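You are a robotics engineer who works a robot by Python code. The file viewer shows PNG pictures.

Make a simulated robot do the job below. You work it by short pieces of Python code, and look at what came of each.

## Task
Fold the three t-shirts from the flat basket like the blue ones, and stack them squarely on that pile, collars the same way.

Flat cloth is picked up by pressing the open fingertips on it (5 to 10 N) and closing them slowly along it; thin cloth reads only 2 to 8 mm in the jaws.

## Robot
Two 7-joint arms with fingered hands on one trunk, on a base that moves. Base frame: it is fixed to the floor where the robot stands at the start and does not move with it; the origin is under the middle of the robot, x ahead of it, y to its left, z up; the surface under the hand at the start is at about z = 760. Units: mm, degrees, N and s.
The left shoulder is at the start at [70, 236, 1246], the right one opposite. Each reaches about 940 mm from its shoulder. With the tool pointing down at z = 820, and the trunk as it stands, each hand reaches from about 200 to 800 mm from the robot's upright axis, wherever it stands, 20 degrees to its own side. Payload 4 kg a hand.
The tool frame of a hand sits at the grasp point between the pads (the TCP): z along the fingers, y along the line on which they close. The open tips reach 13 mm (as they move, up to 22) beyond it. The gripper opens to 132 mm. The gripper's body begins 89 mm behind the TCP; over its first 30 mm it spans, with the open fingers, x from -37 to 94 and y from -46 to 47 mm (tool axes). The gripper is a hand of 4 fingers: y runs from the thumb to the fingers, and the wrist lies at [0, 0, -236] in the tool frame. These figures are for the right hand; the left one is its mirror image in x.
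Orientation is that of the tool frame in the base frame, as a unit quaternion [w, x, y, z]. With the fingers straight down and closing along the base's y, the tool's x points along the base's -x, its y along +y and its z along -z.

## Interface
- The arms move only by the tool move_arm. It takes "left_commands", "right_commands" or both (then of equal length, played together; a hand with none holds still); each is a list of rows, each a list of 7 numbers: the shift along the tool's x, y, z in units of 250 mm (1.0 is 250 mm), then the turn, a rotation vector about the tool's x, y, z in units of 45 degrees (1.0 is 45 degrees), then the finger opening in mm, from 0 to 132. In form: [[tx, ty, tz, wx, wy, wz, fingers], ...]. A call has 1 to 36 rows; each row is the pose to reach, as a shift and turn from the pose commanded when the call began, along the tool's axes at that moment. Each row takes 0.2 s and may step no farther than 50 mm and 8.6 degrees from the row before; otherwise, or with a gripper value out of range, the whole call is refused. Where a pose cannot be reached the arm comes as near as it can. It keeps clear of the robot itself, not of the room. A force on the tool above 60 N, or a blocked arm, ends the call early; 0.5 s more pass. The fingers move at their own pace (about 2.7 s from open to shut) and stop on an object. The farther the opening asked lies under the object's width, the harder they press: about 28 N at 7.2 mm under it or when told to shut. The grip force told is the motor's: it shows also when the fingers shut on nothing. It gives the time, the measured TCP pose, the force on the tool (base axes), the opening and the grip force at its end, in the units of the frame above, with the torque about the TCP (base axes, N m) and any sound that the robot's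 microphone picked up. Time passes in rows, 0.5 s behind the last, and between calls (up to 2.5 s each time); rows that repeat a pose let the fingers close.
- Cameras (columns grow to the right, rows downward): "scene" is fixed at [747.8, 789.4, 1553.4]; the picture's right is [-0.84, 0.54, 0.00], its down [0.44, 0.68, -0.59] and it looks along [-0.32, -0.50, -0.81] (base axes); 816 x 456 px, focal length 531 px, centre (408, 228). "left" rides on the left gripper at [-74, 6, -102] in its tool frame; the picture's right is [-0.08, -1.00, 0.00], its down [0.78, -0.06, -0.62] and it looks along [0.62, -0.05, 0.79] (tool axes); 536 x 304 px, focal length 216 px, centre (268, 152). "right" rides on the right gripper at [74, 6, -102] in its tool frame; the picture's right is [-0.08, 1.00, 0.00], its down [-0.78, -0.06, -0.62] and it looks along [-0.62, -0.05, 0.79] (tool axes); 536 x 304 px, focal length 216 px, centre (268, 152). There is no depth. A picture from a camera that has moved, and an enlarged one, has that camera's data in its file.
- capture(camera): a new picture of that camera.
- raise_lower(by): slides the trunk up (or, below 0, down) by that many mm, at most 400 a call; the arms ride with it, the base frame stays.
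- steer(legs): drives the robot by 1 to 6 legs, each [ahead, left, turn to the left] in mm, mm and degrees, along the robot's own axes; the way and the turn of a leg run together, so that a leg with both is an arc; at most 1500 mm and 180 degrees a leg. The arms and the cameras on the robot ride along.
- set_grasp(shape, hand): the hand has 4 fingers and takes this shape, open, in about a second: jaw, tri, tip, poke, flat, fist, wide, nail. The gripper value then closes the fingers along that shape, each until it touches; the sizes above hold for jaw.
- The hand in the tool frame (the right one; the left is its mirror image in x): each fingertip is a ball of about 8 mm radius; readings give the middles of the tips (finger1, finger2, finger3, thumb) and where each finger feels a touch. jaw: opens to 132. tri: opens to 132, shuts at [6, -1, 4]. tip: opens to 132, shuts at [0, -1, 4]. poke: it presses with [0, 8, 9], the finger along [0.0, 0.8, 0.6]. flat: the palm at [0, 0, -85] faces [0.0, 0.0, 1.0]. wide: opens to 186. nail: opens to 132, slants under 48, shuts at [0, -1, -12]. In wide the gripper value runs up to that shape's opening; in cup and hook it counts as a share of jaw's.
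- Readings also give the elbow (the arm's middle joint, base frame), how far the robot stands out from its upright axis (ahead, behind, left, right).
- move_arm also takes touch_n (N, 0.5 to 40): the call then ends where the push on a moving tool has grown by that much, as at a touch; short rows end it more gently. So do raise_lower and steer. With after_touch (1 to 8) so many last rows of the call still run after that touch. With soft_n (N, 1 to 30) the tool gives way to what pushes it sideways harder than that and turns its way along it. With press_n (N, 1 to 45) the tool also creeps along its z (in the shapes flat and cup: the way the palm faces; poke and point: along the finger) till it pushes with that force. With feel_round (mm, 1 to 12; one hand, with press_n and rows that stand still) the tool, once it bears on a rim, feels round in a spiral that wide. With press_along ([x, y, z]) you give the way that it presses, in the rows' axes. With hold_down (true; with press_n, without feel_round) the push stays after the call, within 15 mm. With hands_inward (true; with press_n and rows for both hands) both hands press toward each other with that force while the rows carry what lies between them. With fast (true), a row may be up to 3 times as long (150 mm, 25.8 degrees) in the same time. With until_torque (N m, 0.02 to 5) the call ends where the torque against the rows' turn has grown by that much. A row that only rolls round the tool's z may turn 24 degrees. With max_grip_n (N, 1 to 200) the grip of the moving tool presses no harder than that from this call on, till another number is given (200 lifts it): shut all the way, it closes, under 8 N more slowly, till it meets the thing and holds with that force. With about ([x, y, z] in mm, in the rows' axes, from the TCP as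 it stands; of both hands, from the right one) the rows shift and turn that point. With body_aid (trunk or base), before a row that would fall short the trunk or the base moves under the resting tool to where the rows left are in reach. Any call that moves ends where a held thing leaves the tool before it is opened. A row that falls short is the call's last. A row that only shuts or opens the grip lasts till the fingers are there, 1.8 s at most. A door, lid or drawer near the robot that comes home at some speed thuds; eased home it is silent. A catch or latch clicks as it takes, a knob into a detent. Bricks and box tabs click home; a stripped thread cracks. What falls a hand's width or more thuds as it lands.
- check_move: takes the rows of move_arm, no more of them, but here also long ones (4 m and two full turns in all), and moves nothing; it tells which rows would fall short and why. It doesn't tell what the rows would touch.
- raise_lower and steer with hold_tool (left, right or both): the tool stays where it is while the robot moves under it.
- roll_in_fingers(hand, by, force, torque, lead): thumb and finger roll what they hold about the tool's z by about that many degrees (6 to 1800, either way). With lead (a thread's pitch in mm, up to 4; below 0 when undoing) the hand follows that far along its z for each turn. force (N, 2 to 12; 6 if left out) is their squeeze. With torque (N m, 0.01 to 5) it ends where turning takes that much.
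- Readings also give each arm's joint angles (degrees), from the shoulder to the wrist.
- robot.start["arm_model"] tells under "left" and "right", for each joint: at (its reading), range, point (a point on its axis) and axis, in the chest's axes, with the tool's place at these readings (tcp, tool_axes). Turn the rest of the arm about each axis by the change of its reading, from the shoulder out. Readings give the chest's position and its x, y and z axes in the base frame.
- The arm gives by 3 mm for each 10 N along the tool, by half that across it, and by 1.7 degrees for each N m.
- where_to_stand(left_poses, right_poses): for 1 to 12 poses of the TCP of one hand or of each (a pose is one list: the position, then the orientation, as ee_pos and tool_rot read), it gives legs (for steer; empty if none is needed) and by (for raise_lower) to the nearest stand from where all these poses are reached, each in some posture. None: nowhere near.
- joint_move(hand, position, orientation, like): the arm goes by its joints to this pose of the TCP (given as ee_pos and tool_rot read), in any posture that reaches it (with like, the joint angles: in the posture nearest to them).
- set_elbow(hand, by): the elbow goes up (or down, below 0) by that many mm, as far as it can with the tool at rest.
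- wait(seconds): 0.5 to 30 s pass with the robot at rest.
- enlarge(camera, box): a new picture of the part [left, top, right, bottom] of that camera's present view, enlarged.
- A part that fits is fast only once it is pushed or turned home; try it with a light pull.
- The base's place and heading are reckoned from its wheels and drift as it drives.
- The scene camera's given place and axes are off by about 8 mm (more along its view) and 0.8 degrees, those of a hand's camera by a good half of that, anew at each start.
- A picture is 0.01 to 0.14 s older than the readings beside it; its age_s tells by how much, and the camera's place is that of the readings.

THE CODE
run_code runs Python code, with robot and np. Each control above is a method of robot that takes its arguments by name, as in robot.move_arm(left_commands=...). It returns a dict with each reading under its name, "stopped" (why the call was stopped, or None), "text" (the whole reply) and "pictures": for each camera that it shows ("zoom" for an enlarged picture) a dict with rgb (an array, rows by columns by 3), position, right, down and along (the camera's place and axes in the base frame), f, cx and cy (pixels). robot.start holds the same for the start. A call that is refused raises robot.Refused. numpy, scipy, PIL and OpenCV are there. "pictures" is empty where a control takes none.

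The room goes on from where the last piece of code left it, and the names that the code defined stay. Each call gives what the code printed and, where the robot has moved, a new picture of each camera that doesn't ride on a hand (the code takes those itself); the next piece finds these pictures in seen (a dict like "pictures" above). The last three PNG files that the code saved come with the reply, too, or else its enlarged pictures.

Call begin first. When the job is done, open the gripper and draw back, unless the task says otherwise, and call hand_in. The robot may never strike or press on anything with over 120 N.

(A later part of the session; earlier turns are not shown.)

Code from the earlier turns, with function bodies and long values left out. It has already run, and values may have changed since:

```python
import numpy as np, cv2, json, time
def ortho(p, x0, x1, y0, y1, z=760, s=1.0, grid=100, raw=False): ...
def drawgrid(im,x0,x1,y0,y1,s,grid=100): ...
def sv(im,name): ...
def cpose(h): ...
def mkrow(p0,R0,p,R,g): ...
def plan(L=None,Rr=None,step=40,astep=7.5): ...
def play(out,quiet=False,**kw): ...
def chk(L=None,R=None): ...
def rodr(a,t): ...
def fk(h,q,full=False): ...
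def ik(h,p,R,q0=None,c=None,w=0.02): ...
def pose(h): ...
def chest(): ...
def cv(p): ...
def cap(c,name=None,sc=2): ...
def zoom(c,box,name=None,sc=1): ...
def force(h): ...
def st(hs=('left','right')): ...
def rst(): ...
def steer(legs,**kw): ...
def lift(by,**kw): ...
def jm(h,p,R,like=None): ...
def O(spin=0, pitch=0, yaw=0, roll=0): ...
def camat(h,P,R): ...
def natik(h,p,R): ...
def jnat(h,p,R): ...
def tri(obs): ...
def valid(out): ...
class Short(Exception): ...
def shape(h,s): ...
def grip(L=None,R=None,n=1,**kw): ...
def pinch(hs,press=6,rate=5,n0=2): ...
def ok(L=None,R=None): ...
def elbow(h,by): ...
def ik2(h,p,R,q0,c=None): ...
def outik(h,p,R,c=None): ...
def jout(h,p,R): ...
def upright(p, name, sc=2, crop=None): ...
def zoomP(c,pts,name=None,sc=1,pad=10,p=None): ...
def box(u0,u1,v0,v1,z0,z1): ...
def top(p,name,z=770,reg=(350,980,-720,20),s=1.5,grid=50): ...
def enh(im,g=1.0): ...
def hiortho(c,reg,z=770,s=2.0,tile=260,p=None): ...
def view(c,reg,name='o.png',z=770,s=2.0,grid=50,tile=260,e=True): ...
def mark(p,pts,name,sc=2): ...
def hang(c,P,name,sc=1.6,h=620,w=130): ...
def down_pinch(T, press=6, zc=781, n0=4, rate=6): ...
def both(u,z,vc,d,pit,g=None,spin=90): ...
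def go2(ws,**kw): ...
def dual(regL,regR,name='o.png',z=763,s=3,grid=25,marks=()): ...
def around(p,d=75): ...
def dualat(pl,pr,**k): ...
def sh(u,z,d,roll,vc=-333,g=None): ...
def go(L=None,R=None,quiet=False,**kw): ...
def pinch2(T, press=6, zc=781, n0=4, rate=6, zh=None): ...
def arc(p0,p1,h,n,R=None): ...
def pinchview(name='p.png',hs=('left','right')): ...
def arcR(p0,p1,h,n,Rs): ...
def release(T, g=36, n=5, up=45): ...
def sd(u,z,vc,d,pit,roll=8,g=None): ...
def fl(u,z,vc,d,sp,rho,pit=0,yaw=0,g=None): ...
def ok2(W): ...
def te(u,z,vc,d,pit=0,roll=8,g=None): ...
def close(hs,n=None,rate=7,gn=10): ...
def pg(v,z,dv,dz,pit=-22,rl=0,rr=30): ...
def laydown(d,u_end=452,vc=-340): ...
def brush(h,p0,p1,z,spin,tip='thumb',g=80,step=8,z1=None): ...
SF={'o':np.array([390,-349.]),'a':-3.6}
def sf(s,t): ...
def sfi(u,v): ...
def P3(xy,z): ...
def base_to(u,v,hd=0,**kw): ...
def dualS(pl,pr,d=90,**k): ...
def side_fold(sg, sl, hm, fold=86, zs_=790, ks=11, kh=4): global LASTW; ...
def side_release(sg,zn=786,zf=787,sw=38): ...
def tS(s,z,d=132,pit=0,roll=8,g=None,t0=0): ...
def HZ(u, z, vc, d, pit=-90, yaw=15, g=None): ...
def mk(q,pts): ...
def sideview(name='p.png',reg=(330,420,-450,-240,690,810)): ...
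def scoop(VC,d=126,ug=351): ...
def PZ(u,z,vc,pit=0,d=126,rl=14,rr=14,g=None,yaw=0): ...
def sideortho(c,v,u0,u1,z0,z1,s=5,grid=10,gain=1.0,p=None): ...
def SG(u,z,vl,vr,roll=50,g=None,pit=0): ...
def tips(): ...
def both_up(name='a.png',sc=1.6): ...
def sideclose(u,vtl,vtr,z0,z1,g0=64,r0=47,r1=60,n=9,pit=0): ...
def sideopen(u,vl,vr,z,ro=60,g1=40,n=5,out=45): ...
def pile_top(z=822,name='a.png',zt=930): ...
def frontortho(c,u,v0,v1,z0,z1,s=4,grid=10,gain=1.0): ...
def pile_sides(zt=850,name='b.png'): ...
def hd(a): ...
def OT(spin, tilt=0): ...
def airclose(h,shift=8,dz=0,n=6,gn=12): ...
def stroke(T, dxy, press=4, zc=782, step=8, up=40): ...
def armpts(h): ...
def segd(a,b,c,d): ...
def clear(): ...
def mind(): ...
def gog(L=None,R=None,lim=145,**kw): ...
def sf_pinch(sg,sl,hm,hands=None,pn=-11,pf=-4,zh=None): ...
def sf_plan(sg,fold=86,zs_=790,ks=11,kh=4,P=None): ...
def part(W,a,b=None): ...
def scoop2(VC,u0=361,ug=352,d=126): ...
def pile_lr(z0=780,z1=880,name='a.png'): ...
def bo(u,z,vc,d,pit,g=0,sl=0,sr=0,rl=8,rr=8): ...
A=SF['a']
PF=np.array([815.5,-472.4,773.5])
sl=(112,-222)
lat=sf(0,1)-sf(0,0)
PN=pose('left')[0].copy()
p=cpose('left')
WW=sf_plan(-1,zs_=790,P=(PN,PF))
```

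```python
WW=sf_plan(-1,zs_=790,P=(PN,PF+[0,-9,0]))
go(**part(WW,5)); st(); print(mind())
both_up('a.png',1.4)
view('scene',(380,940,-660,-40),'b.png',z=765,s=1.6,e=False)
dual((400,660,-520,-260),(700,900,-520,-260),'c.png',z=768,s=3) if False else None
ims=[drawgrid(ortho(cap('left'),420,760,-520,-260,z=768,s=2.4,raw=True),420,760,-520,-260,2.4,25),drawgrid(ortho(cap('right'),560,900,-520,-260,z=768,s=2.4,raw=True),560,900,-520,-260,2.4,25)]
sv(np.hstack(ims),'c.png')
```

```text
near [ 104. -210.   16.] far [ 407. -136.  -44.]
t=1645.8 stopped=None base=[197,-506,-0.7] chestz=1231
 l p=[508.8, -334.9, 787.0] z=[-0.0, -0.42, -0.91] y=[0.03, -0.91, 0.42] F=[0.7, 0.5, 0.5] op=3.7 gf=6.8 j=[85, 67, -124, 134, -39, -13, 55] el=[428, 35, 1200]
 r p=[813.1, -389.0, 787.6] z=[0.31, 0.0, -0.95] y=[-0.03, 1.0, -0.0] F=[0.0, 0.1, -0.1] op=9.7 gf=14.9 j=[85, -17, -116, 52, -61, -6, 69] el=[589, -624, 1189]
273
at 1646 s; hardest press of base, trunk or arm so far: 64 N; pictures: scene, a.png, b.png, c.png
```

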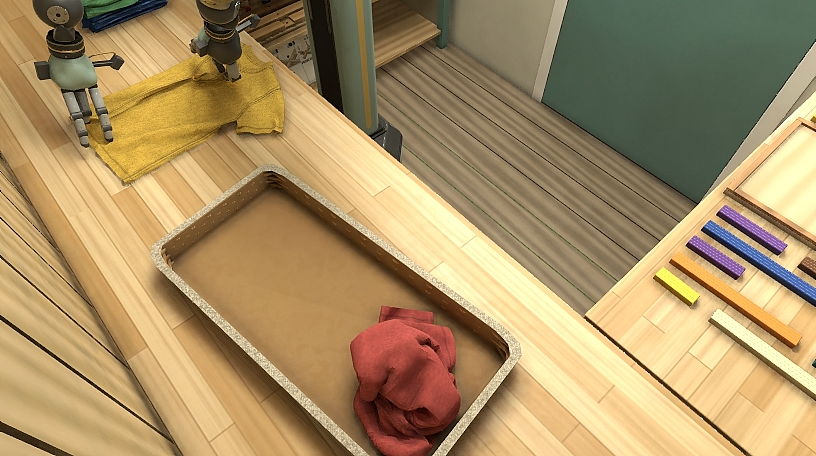

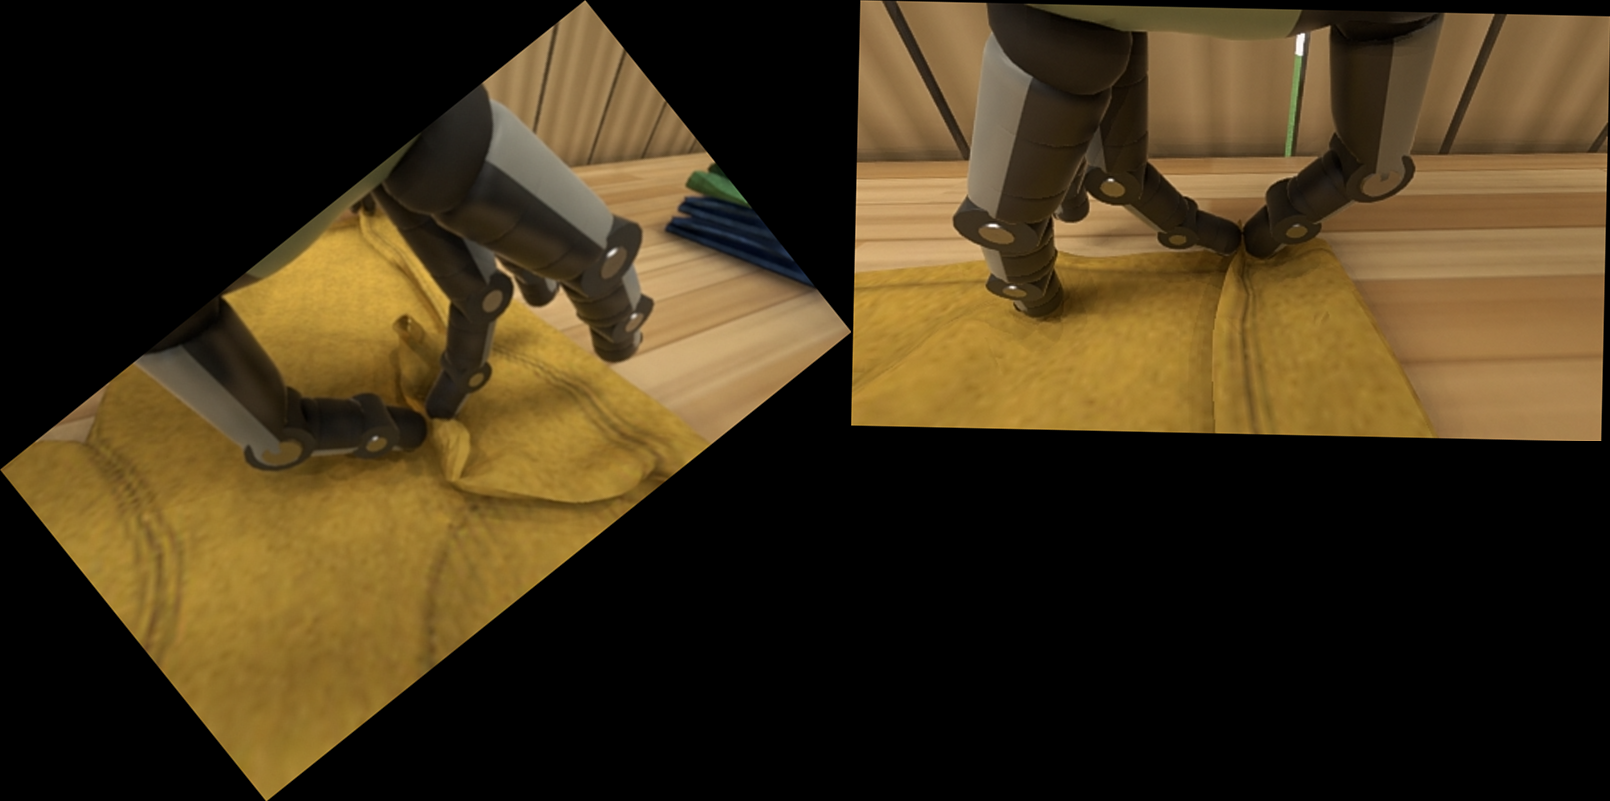

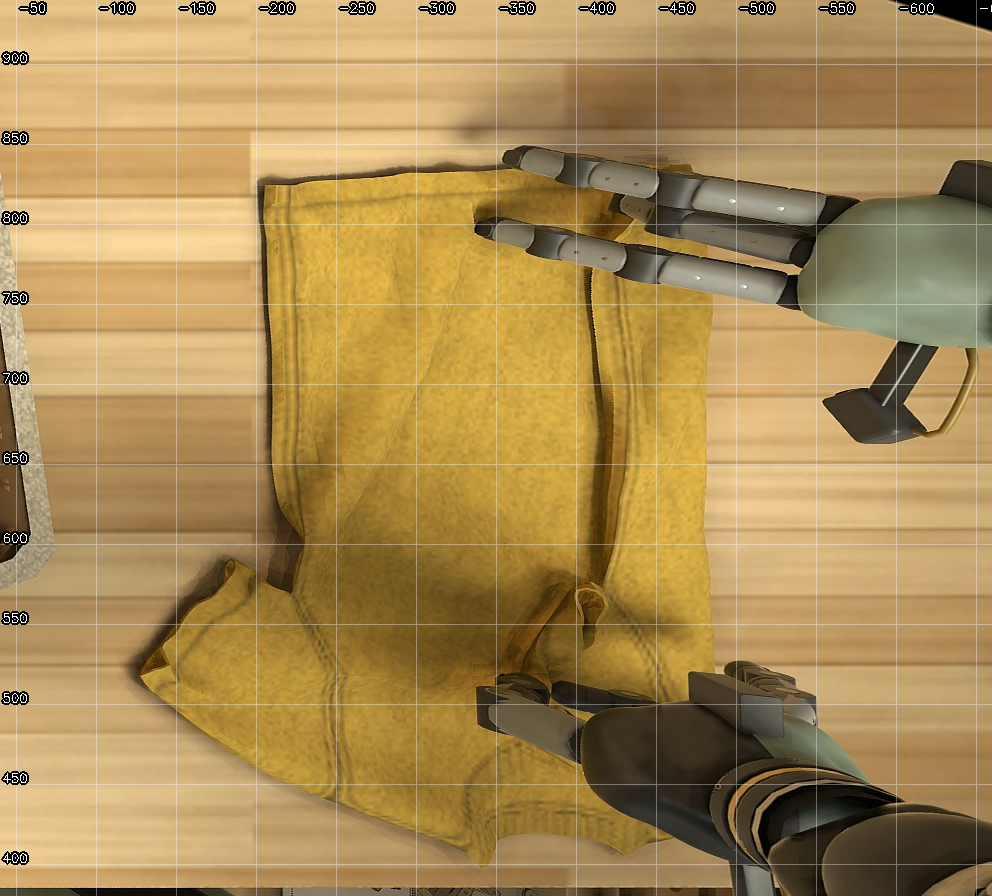

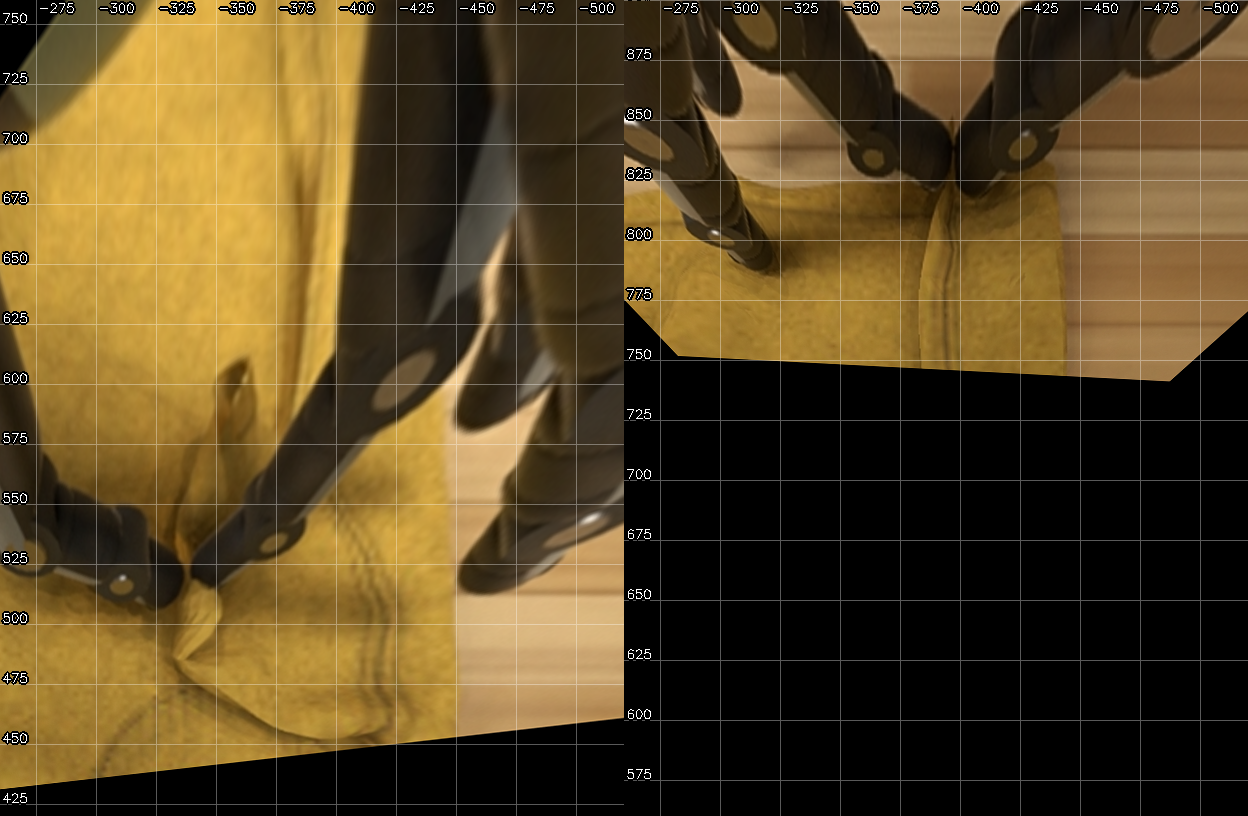

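```python
pl,Rl=cpose('left'); pr,Rr=cpose('right')
go(L=[(pl+[1,9,2],Rl,0)],R=[(pr+[1,16,2],Rr,0)],step=6)
side_release(-1,zn=786,sw=26)
gog(L=[([500,-330,900],O(150,-5),60),([520,-300,910],O(90,0),120)],R=[([790,-420,890],O(A,-10),60),([740,-520,900],O(70,-4),120)],step=40); st()
view('scene',(380,940,-660,-40),'b.png',z=765,s=1.6,e=False)
ims=[drawgrid(ortho(cap('left'),390,690,-520,-220,z=768,s=2.6,raw=True),390,690,-520,-220,2.6,25),drawgrid(ortho(cap('right'),570,870,-520,-220,z=768,s=2.6,raw=True),570,870,-520,-220,2.6,25)]
sv(np.hstack(ims),'c.png')
```

```text
Traceback (most recent call last):
  File "code282", line 4, in <module>
    gog(L=[([500,-330,900],O(150,-5),60),([520,-300,910],O(90,0),120)],R=[([790,-420,890],O(A,-10),60),([740,-520,900],O(70,-4),120)],step=40); st()
    ~~~^^^^^^^^^^^^^^^^^^^^^^^^^^^^^^^^^^^^^^^^^^^^^^^^^^^^^^^^^^^^^^^^^^^^^^^^^^^^^^^^^^^^^^^^^^^^^^^^^^^^^^^^^^^^^^^^^^^^^^^^^^^^^^^^^^^^^^^
  File "code203", line 7, in gog
    go(L=L and L[i:i+1],R=R and R[i:i+1],**kw); m=mind(); print('gap',m,end='; ')
    ~~^^^^^^^^^^^^^^^^^^^^^^^^^^^^^^^^^^^^^^^^
  File "code47", line 4, in go
    r=_go(L=L,R=R,quiet=quiet,**kw)
  File "code10", line 8, in go
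    raise Short(r['text'].split('\n')[0][:400]+' || '+' '.join(l[:400] for l in r['text'].split('\n')[1:] if 'fall short' in l))
Short: left hand would fall short: row 2, 3, 4, 5 (row 2: joint 4, 5 at its end (1 is at the shoulder); short by 4.0 mm and 2.0 degrees; the last pose is in reach with the trunk moved by 100.0 mm; with body_aid the robot looks for a place from which the rows are in reach) ||
at 1651 s; hardest press of base, trunk or arm so far: 64 N; pictures: scene
```

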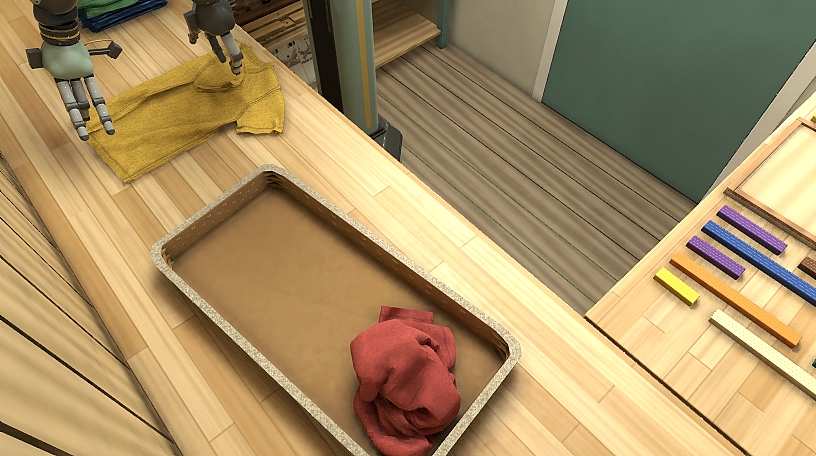

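```python
gog(L=[([560,-290,880],O(150,-8),60),([620,-260,900],O(90,-8),120)],R=[([790,-420,890],O(A,-10),60),([740,-540,900],O(70,-4),120)],step=40)
base_to(150,-355)
go(L=[([530,-230,900],O(90,0),125)],R=[([530,-500,900],O(90,0),125)],step=45); st()
dual((390,690,-400,-100),(390,690,-520,-220),'a.png',z=768,s=2.6,grid=25)
go(L=[([740,-200,900],O(90,-3),125)],R=[([740,-480,900],O(90,-3),125)],step=45)
dual((570,870,-420,-120),(570,870,-520,-220),'c.png',z=768,s=2.6,grid=25)
view('scene',(380,940,-660,-40),'b.png',z=765,s=1.6,e=False)
```

```text
gap 253; gap 310; 
t=1660.5 stopped=None base=[150,-349,-0.9] chestz=1244
 l p=[529.8, -231.1, 901.4] z=[0.0, 0.0, -1.0] y=[-1.0, 0.0, -0.0] F=[-0.4, 0.3, 0.5] op=124.2 gf=0.0 j=[104, 32, -112, 131, -72, 0, 8] el=[533, 37, 1309]
 r p=[529.7, -500.3, 898.7] z=[-0.0, 0.0, -1.0] y=[-1.0, -0.0, 0.0] F=[0.4, 0.7, -0.1] op=124.8 gf=0.0 j=[110, 32, -120, 131, -65, 0, 4] el=[508, -758, 1338]
at 1662 s; hardest press of base, trunk or arm so far: 64 N; pictures: scene, a.png, c.png, b.png
```

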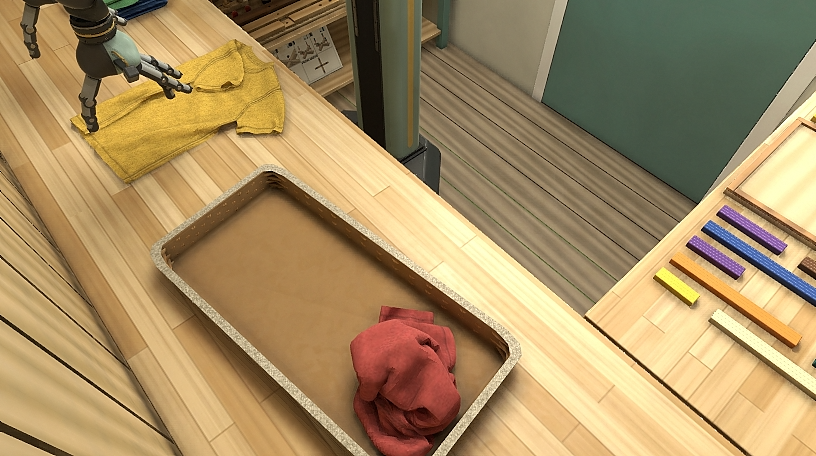

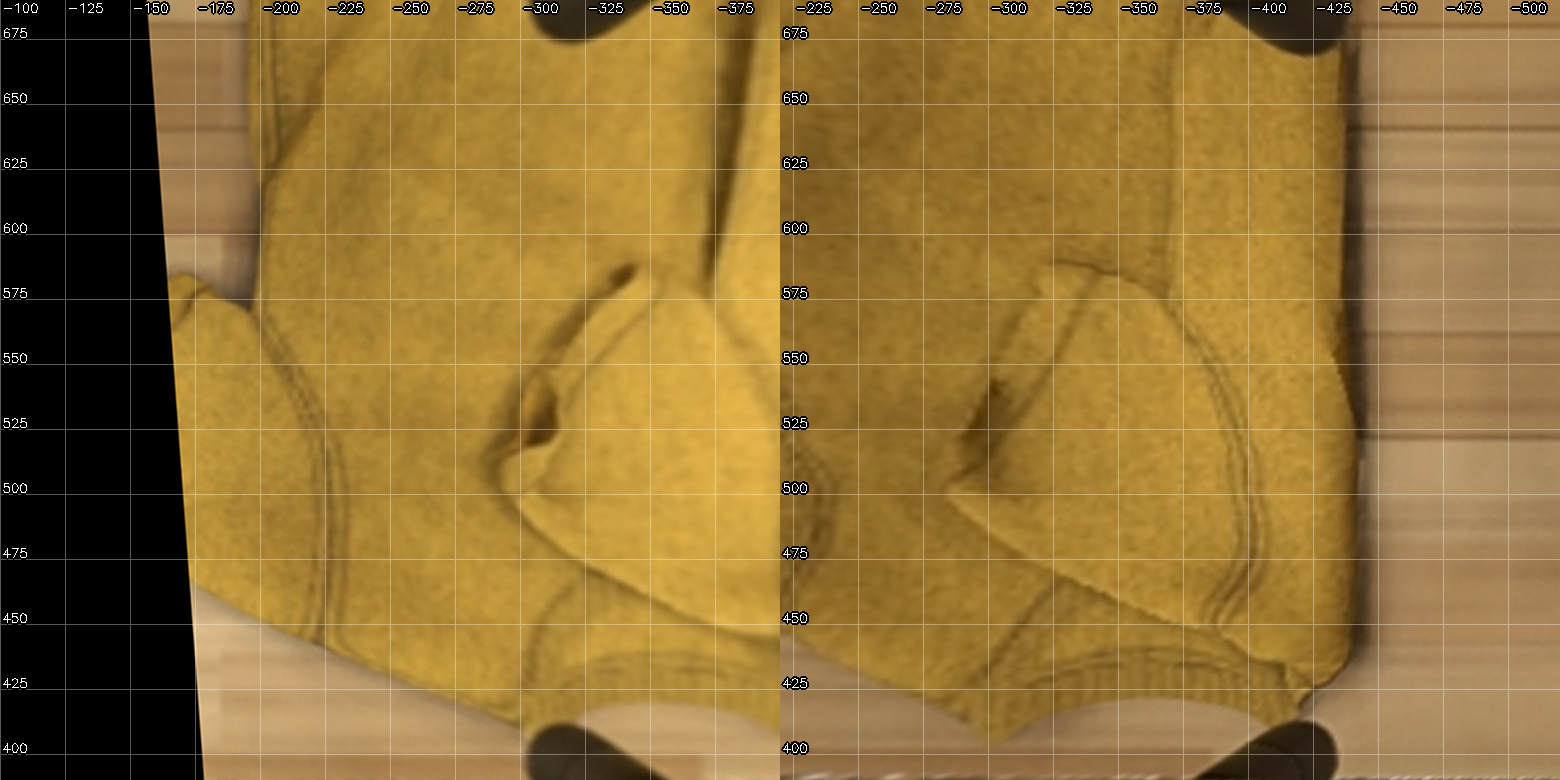

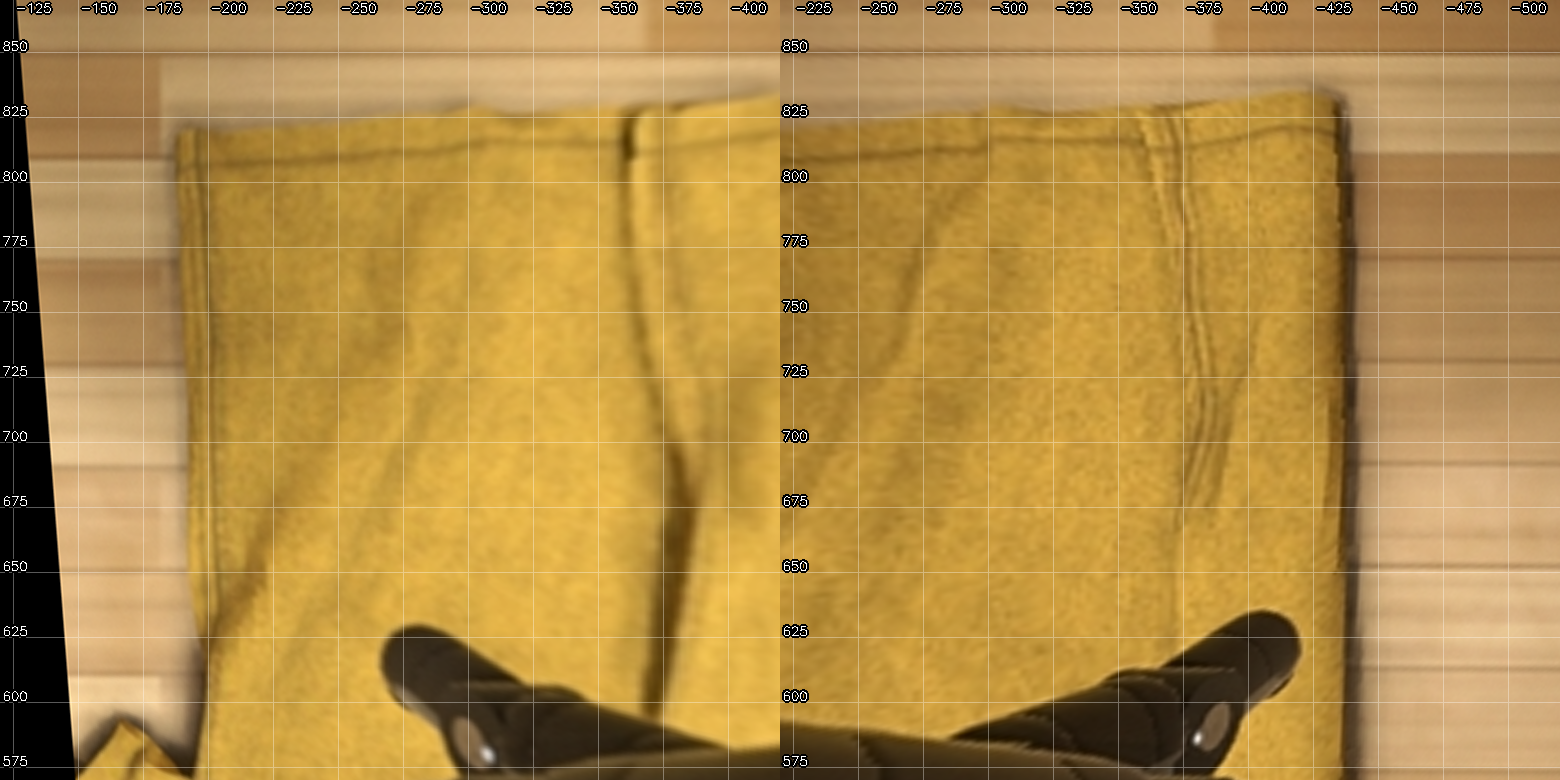

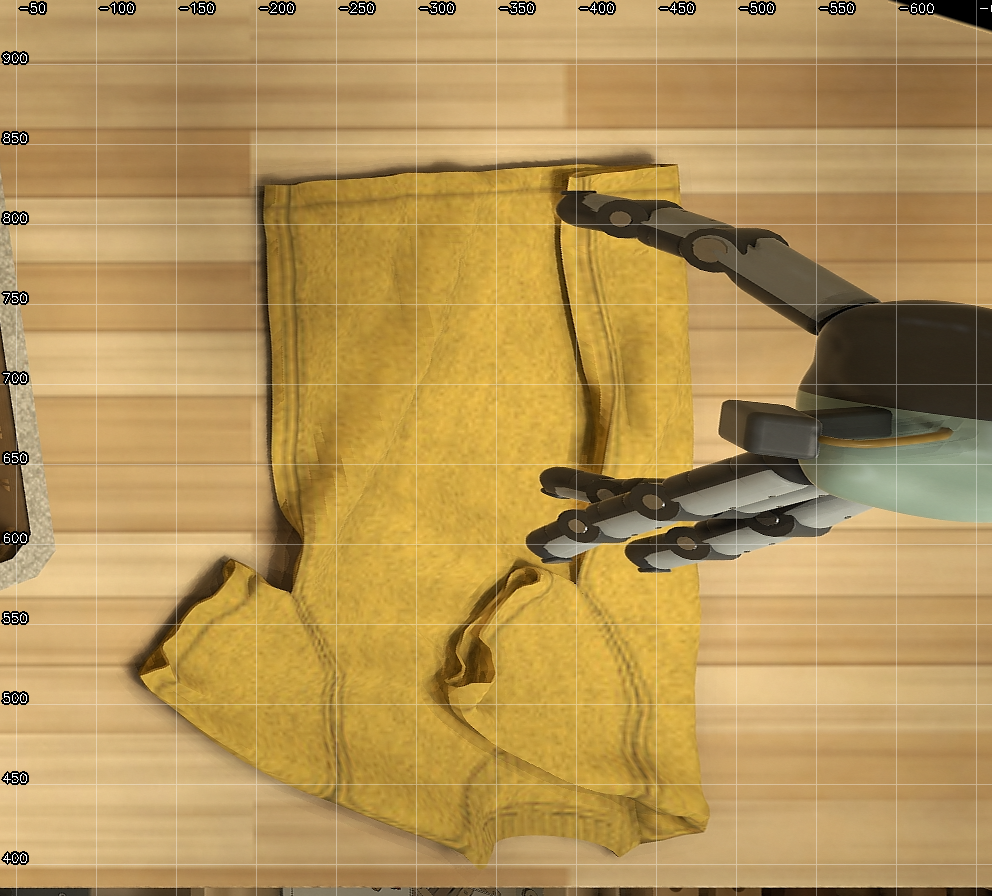

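```python
SF.update(o=np.array([404.5,-355.5]),a=0.75); A=SF['a']
go2([PZ(640,940,-345,-4,d=330,g=36,rl=0,rr=0)],step=45)
base_to(195,-205)
sl=(117,226); hm=(406,160)
print(sf(*sl),sf(*hm))
gog(R=[([600,-340,930],O(45,-8),36),([520,-270,900],O(A,-11),36)],L=[([720,-70,940],O(135,-4),36),([812,-110,910],O(180+A,-4),36)],step=45)
gog(R=[(P3(sf(*sl),860),O(A,-11),36),(P3(sf(*sl),828),O(A,-11),36)],L=[(P3(sf(*hm),865),O(180+A,-4),36),(P3(sf(*hm),828),O(180+A,-4),36)],step=40); st()
dualS(sf(*hm),sf(*sl),d=70,name='c.png',z=765,s=4.5)
```

```text
[ 518.53172773 -127.98787929] [ 808.3708817  -190.19933179]
gap 304; gap 350; 
gap 226; gap 222; 
t=1673.2 stopped=None base=[194,-210,-0.9] chestz=1242
 l p=[810.6, -189.4, 829.2] z=[0.07, -0.0, -1.0] y=[0.02, -1.0, 0.0] F=[-0.1, 0.1, -0.4] op=36.2 gf=0.1 j=[92, 4, -115, 66, -66, 8, 66] el=[619, 18, 1243]
 r p=[519.4, -126.8, 828.4] z=[0.19, -0.0, -0.98] y=[-0.01, 1.0, -0.01] F=[-1.0, 0.7, 0.1] op=36.7 gf=0.1 j=[98, -15, -116, 113, -68, -12, 125] el=[591, -334, 1277]
at 1673 s; hardest press of base, trunk or arm so far: 64 N; pictures: scene, c.png
```

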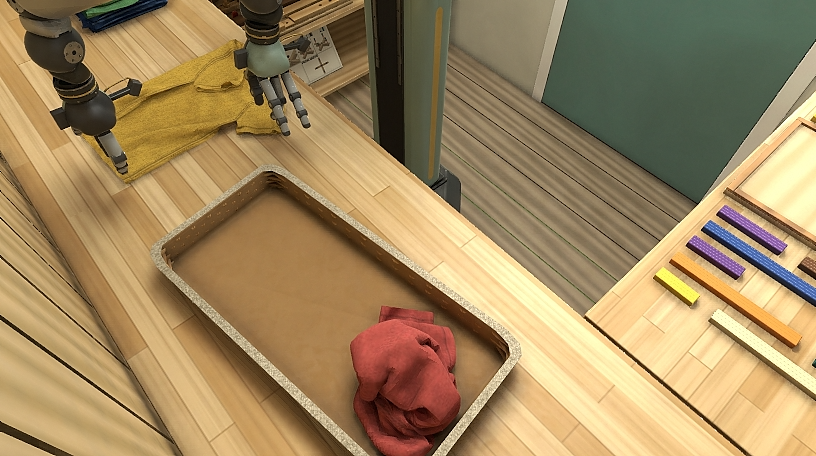

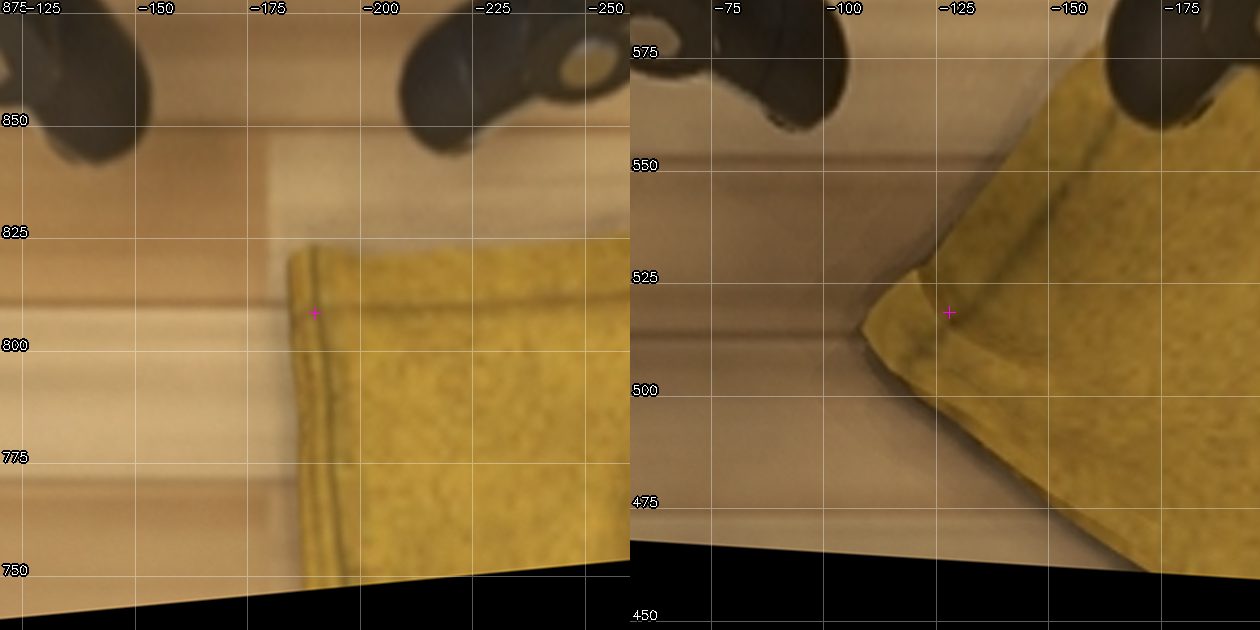

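```python
sl=(116,229); hm=(407,163)
sf_pinch(1,sl,hm)
PN=pose('right')[0].copy(); PF=pose('left')[0].copy()
WW=sf_plan(1,zs_=795,P=(PN,PF))
go(**part(WW,0,4)); st(); print(mind())
both_up('a.png',1.4)
```

```text
right pinched at [ 520.1 -137.4  773.6] op 11.3 F [-0.7  1.4  5.5]
left pinched at [ 812.6 -201.9  773. ] op 11.4 F [0.2 2.1 8.1]
gap 214
near [118. 217. -23.] far [410. 148.  32.]
t=1679.3 stopped=None base=[194,-210,-0.8] chestz=1241
 l p=[812.8, -231.1, 809.9] z=[0.18, -0.0, -0.98] y=[0.01, -1.0, 0.0] F=[0.1, 0.4, -0.7] op=7.1 gf=15.4 j=[90, 0, -115, 66, -63, 0, 70] el=[615, -7, 1227]
 r p=[521.8, -201.7, 852.1] z=[0.13, 0.35, -0.93] y=[-0.06, 0.94, 0.34] F=[0.4, 0.0, 0.6] op=7.4 gf=15.1 j=[96, 20, -119, 135, -48, -28, 100] el=[594, -545, 1263]
260
at 1680 s; hardest press of base, trunk or arm so far: 64 N; pictures: scene, a.png
```

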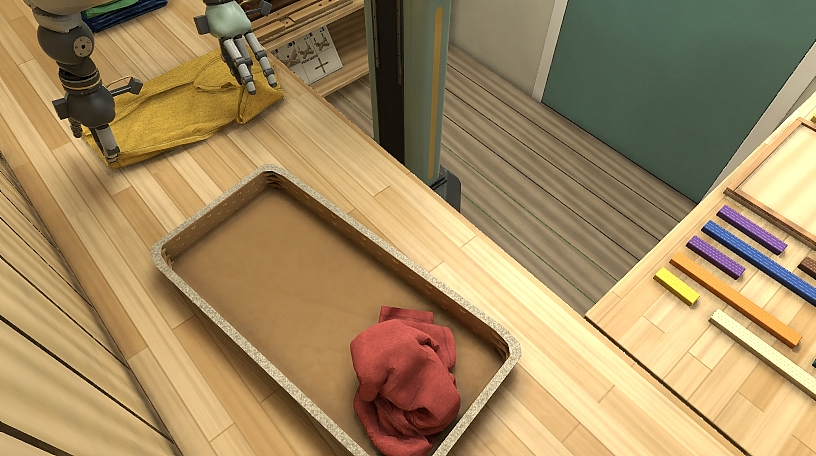

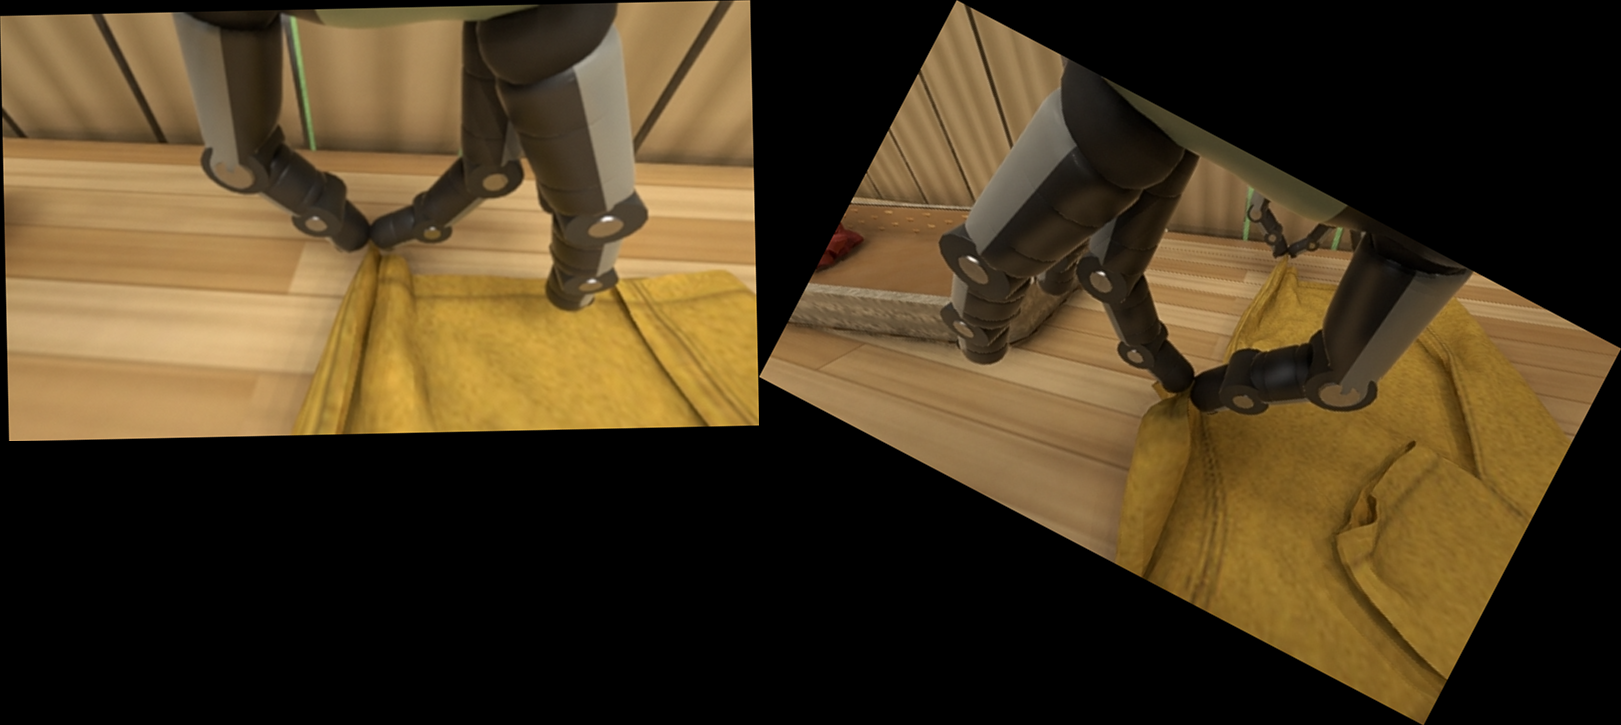

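```python
go(**part(WW,4)); st(); print(mind())
both_up('a.png',1.4)
view('scene',(380,940,-660,-40),'b.png',z=768,s=1.6,e=False)
ims=[drawgrid(ortho(cap('left'),600,900,-500,-200,z=768,s=2.6,raw=True),600,900,-500,-200,2.6,25),drawgrid(ortho(cap('right'),420,720,-500,-200,z=768,s=2.6,raw=True),420,720,-500,-200,2.6,25)]
sv(np.hstack(ims),'c.png')
```

```text
t=1683.8 stopped=None base=[194,-210,-0.9] chestz=1244
 l p=[813.4, -318.6, 783.3] z=[0.31, -0.0, -0.95] y=[0.01, -1.0, 0.01] F=[-0.6, -0.5, -0.2] op=5.9 gf=14.5 j=[85, -14, -119, 55, -59, -6, 74] el=[594, -90, 1200]
 r p=[522.3, -379.9, 794.1] z=[0.0, 0.43, -0.9] y=[-0.01, 0.9, 0.43] F=[0.3, 1.4, -0.7] op=7.4 gf=15.0 j=[85, 64, -123, 130, -39, -11, 52] el=[429, -745, 1212]
262
at 1684 s; hardest press of base, trunk or arm so far: 64 N; pictures: scene, a.png, b.png, c.png
```

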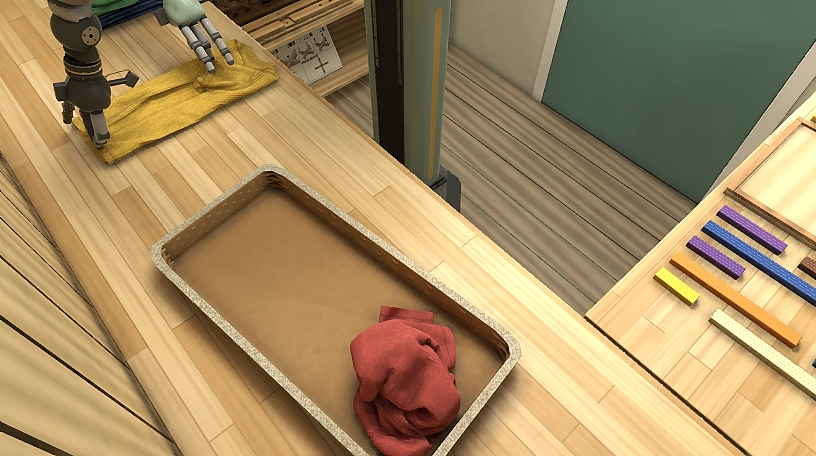

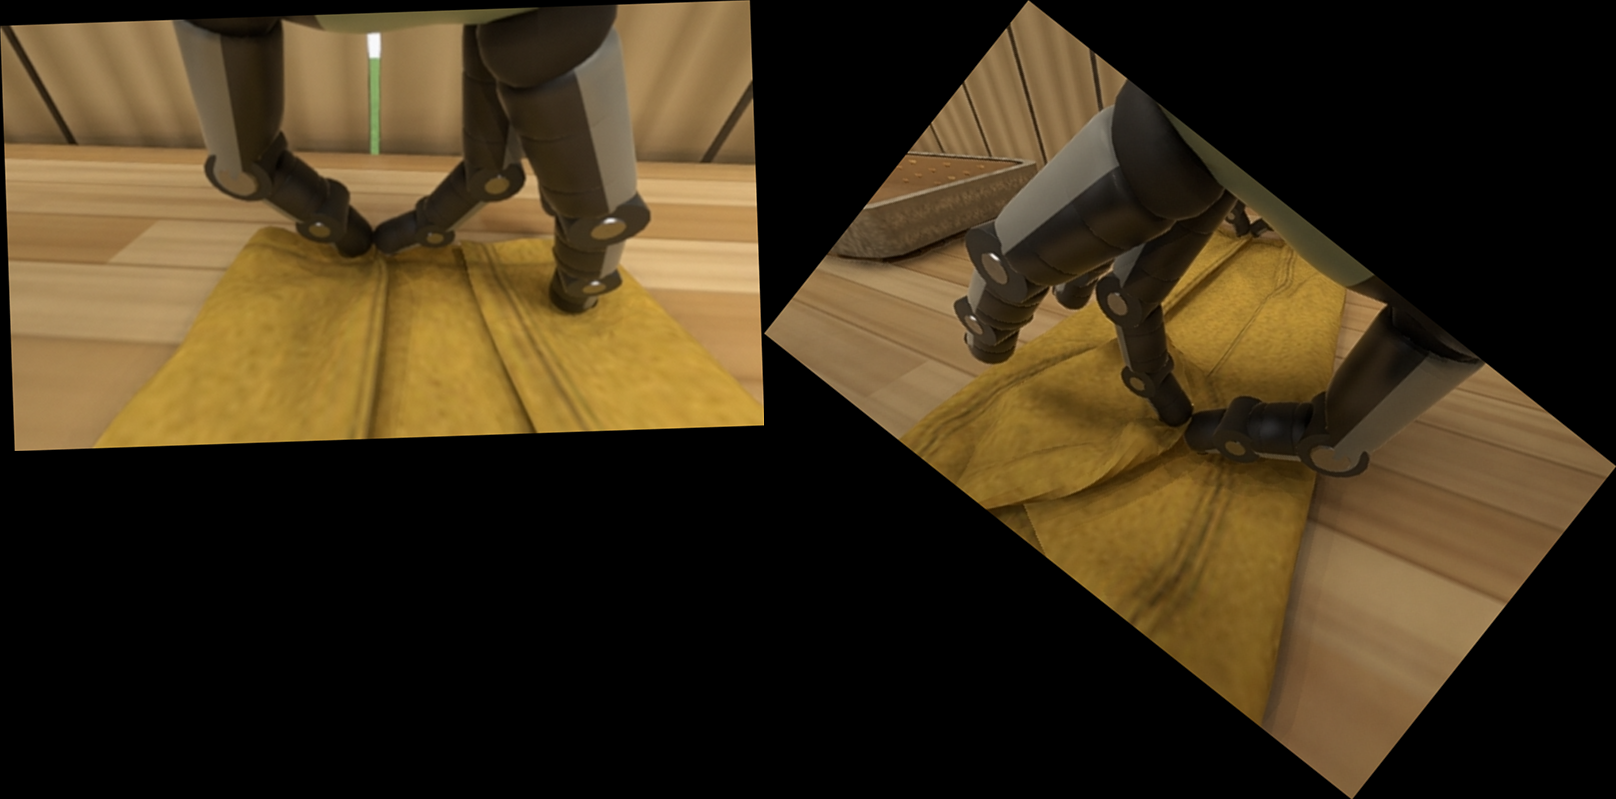

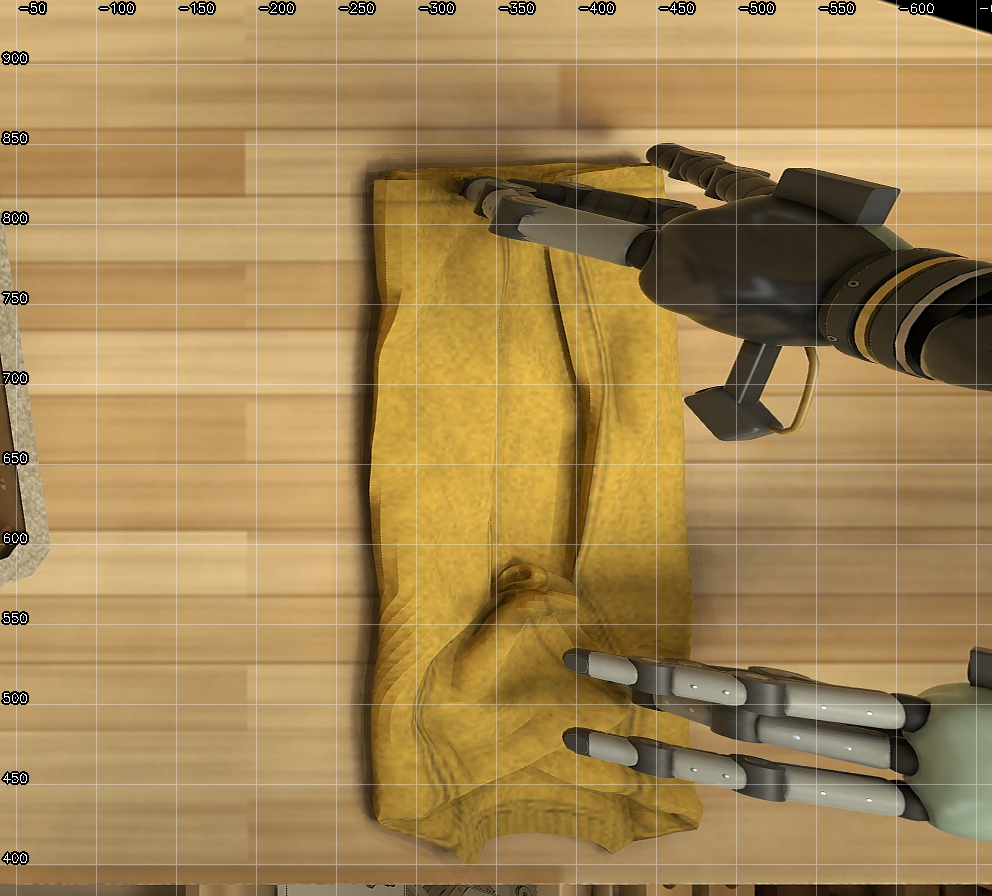

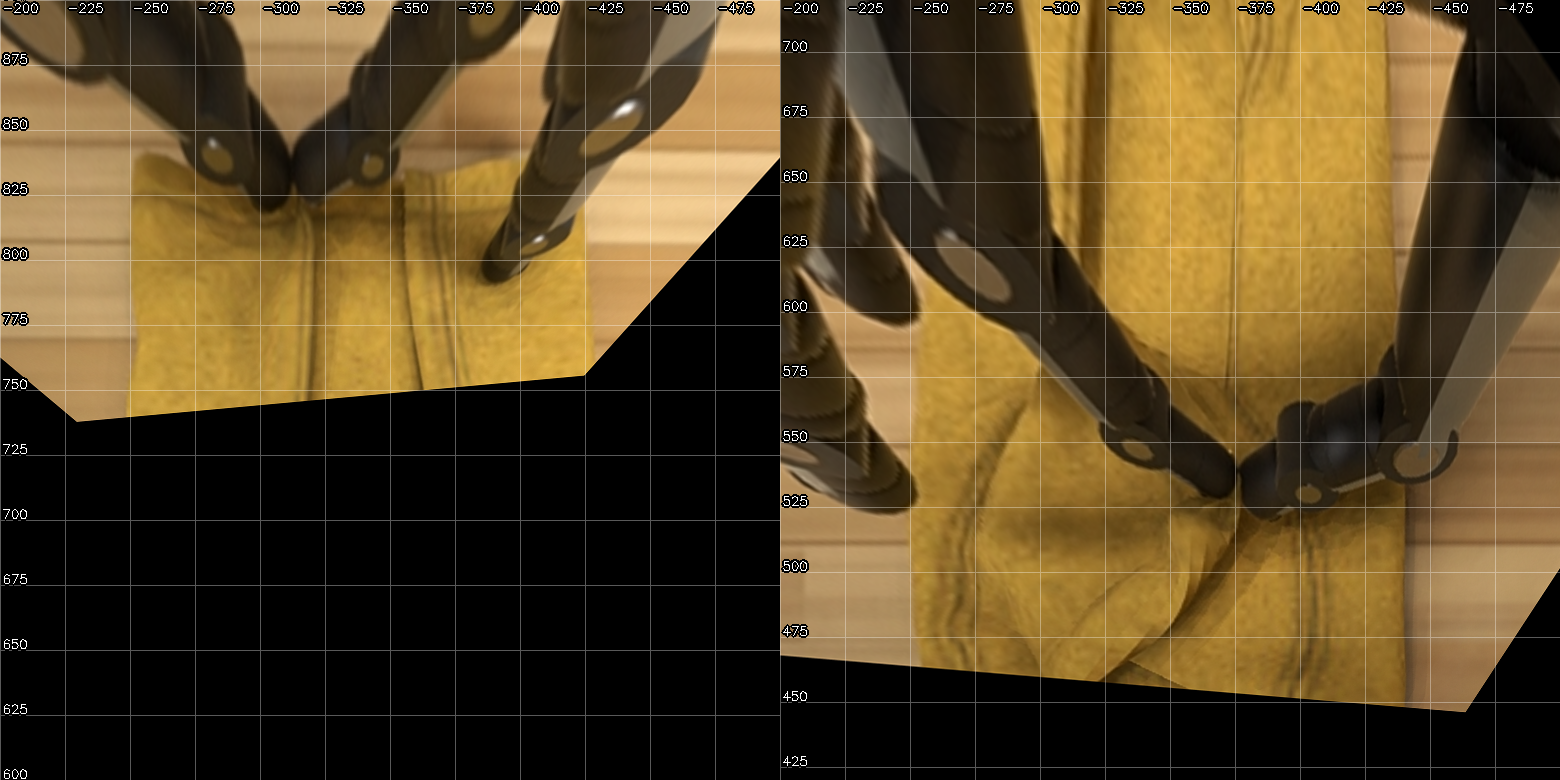

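```python
pl,Rl=cpose('left'); pr,Rr=cpose('right')
go(L=[(pl+[0,-3,0],Rl,0)],R=[(pr+[1,-16,0],Rr,0)],step=6)
side_release(1,zn=791,sw=24)
gog(R=[([570,-450,880],O(30,-8),60),([620,-470,900],O(90,-8),120)],L=[([790,-290,890],O(180+A,-10),60),([740,-170,900],O(110,-4),120)],step=40)
base_to(150,-350)
go(L=[([530,-200,900],O(90,0),125)],R=[([530,-500,900],O(90,0),125)],step=45); st()
dual((390,690,-500,-200),(390,690,-500,-200),'a.png',z=772,s=2.6,grid=25)
go(L=[([740,-200,900],O(90,-3),125)],R=[([740,-480,900],O(90,-3),125)],step=45)
dual((570,870,-500,-200),(570,870,-500,-200),'c.png',z=770,s=2.6,grid=25)
view('scene',(380,940,-660,-40),'b.png',z=770,s=1.6,e=False)
```

```text
gap 267; gap 334; 
t=1695.9 stopped=None base=[150,-346,-1.2] chestz=1242
 l p=[529.0, -201.3, 901.3] z=[-0.0, -0.0, -1.0] y=[-1.0, -0.0, 0.0] F=[-0.5, -0.8, 0.4] op=122.7 gf=0.0 j=[111, 34, -121, 133, -64, 0, 5] el=[516, 56, 1335]
 r p=[532.5, -499.6, 901.5] z=[-0.0, -0.0, -1.0] y=[-1.0, 0.0, 0.0] F=[1.1, 0.3, 1.0] op=123.7 gf=0.0 j=[107, 35, -115, 131, -70, 0, 2] el=[506, -762, 1320]
at 1698 s; hardest press of base, trunk or arm so far: 64 N; pictures: scene, a.png, c.png, b.png
```

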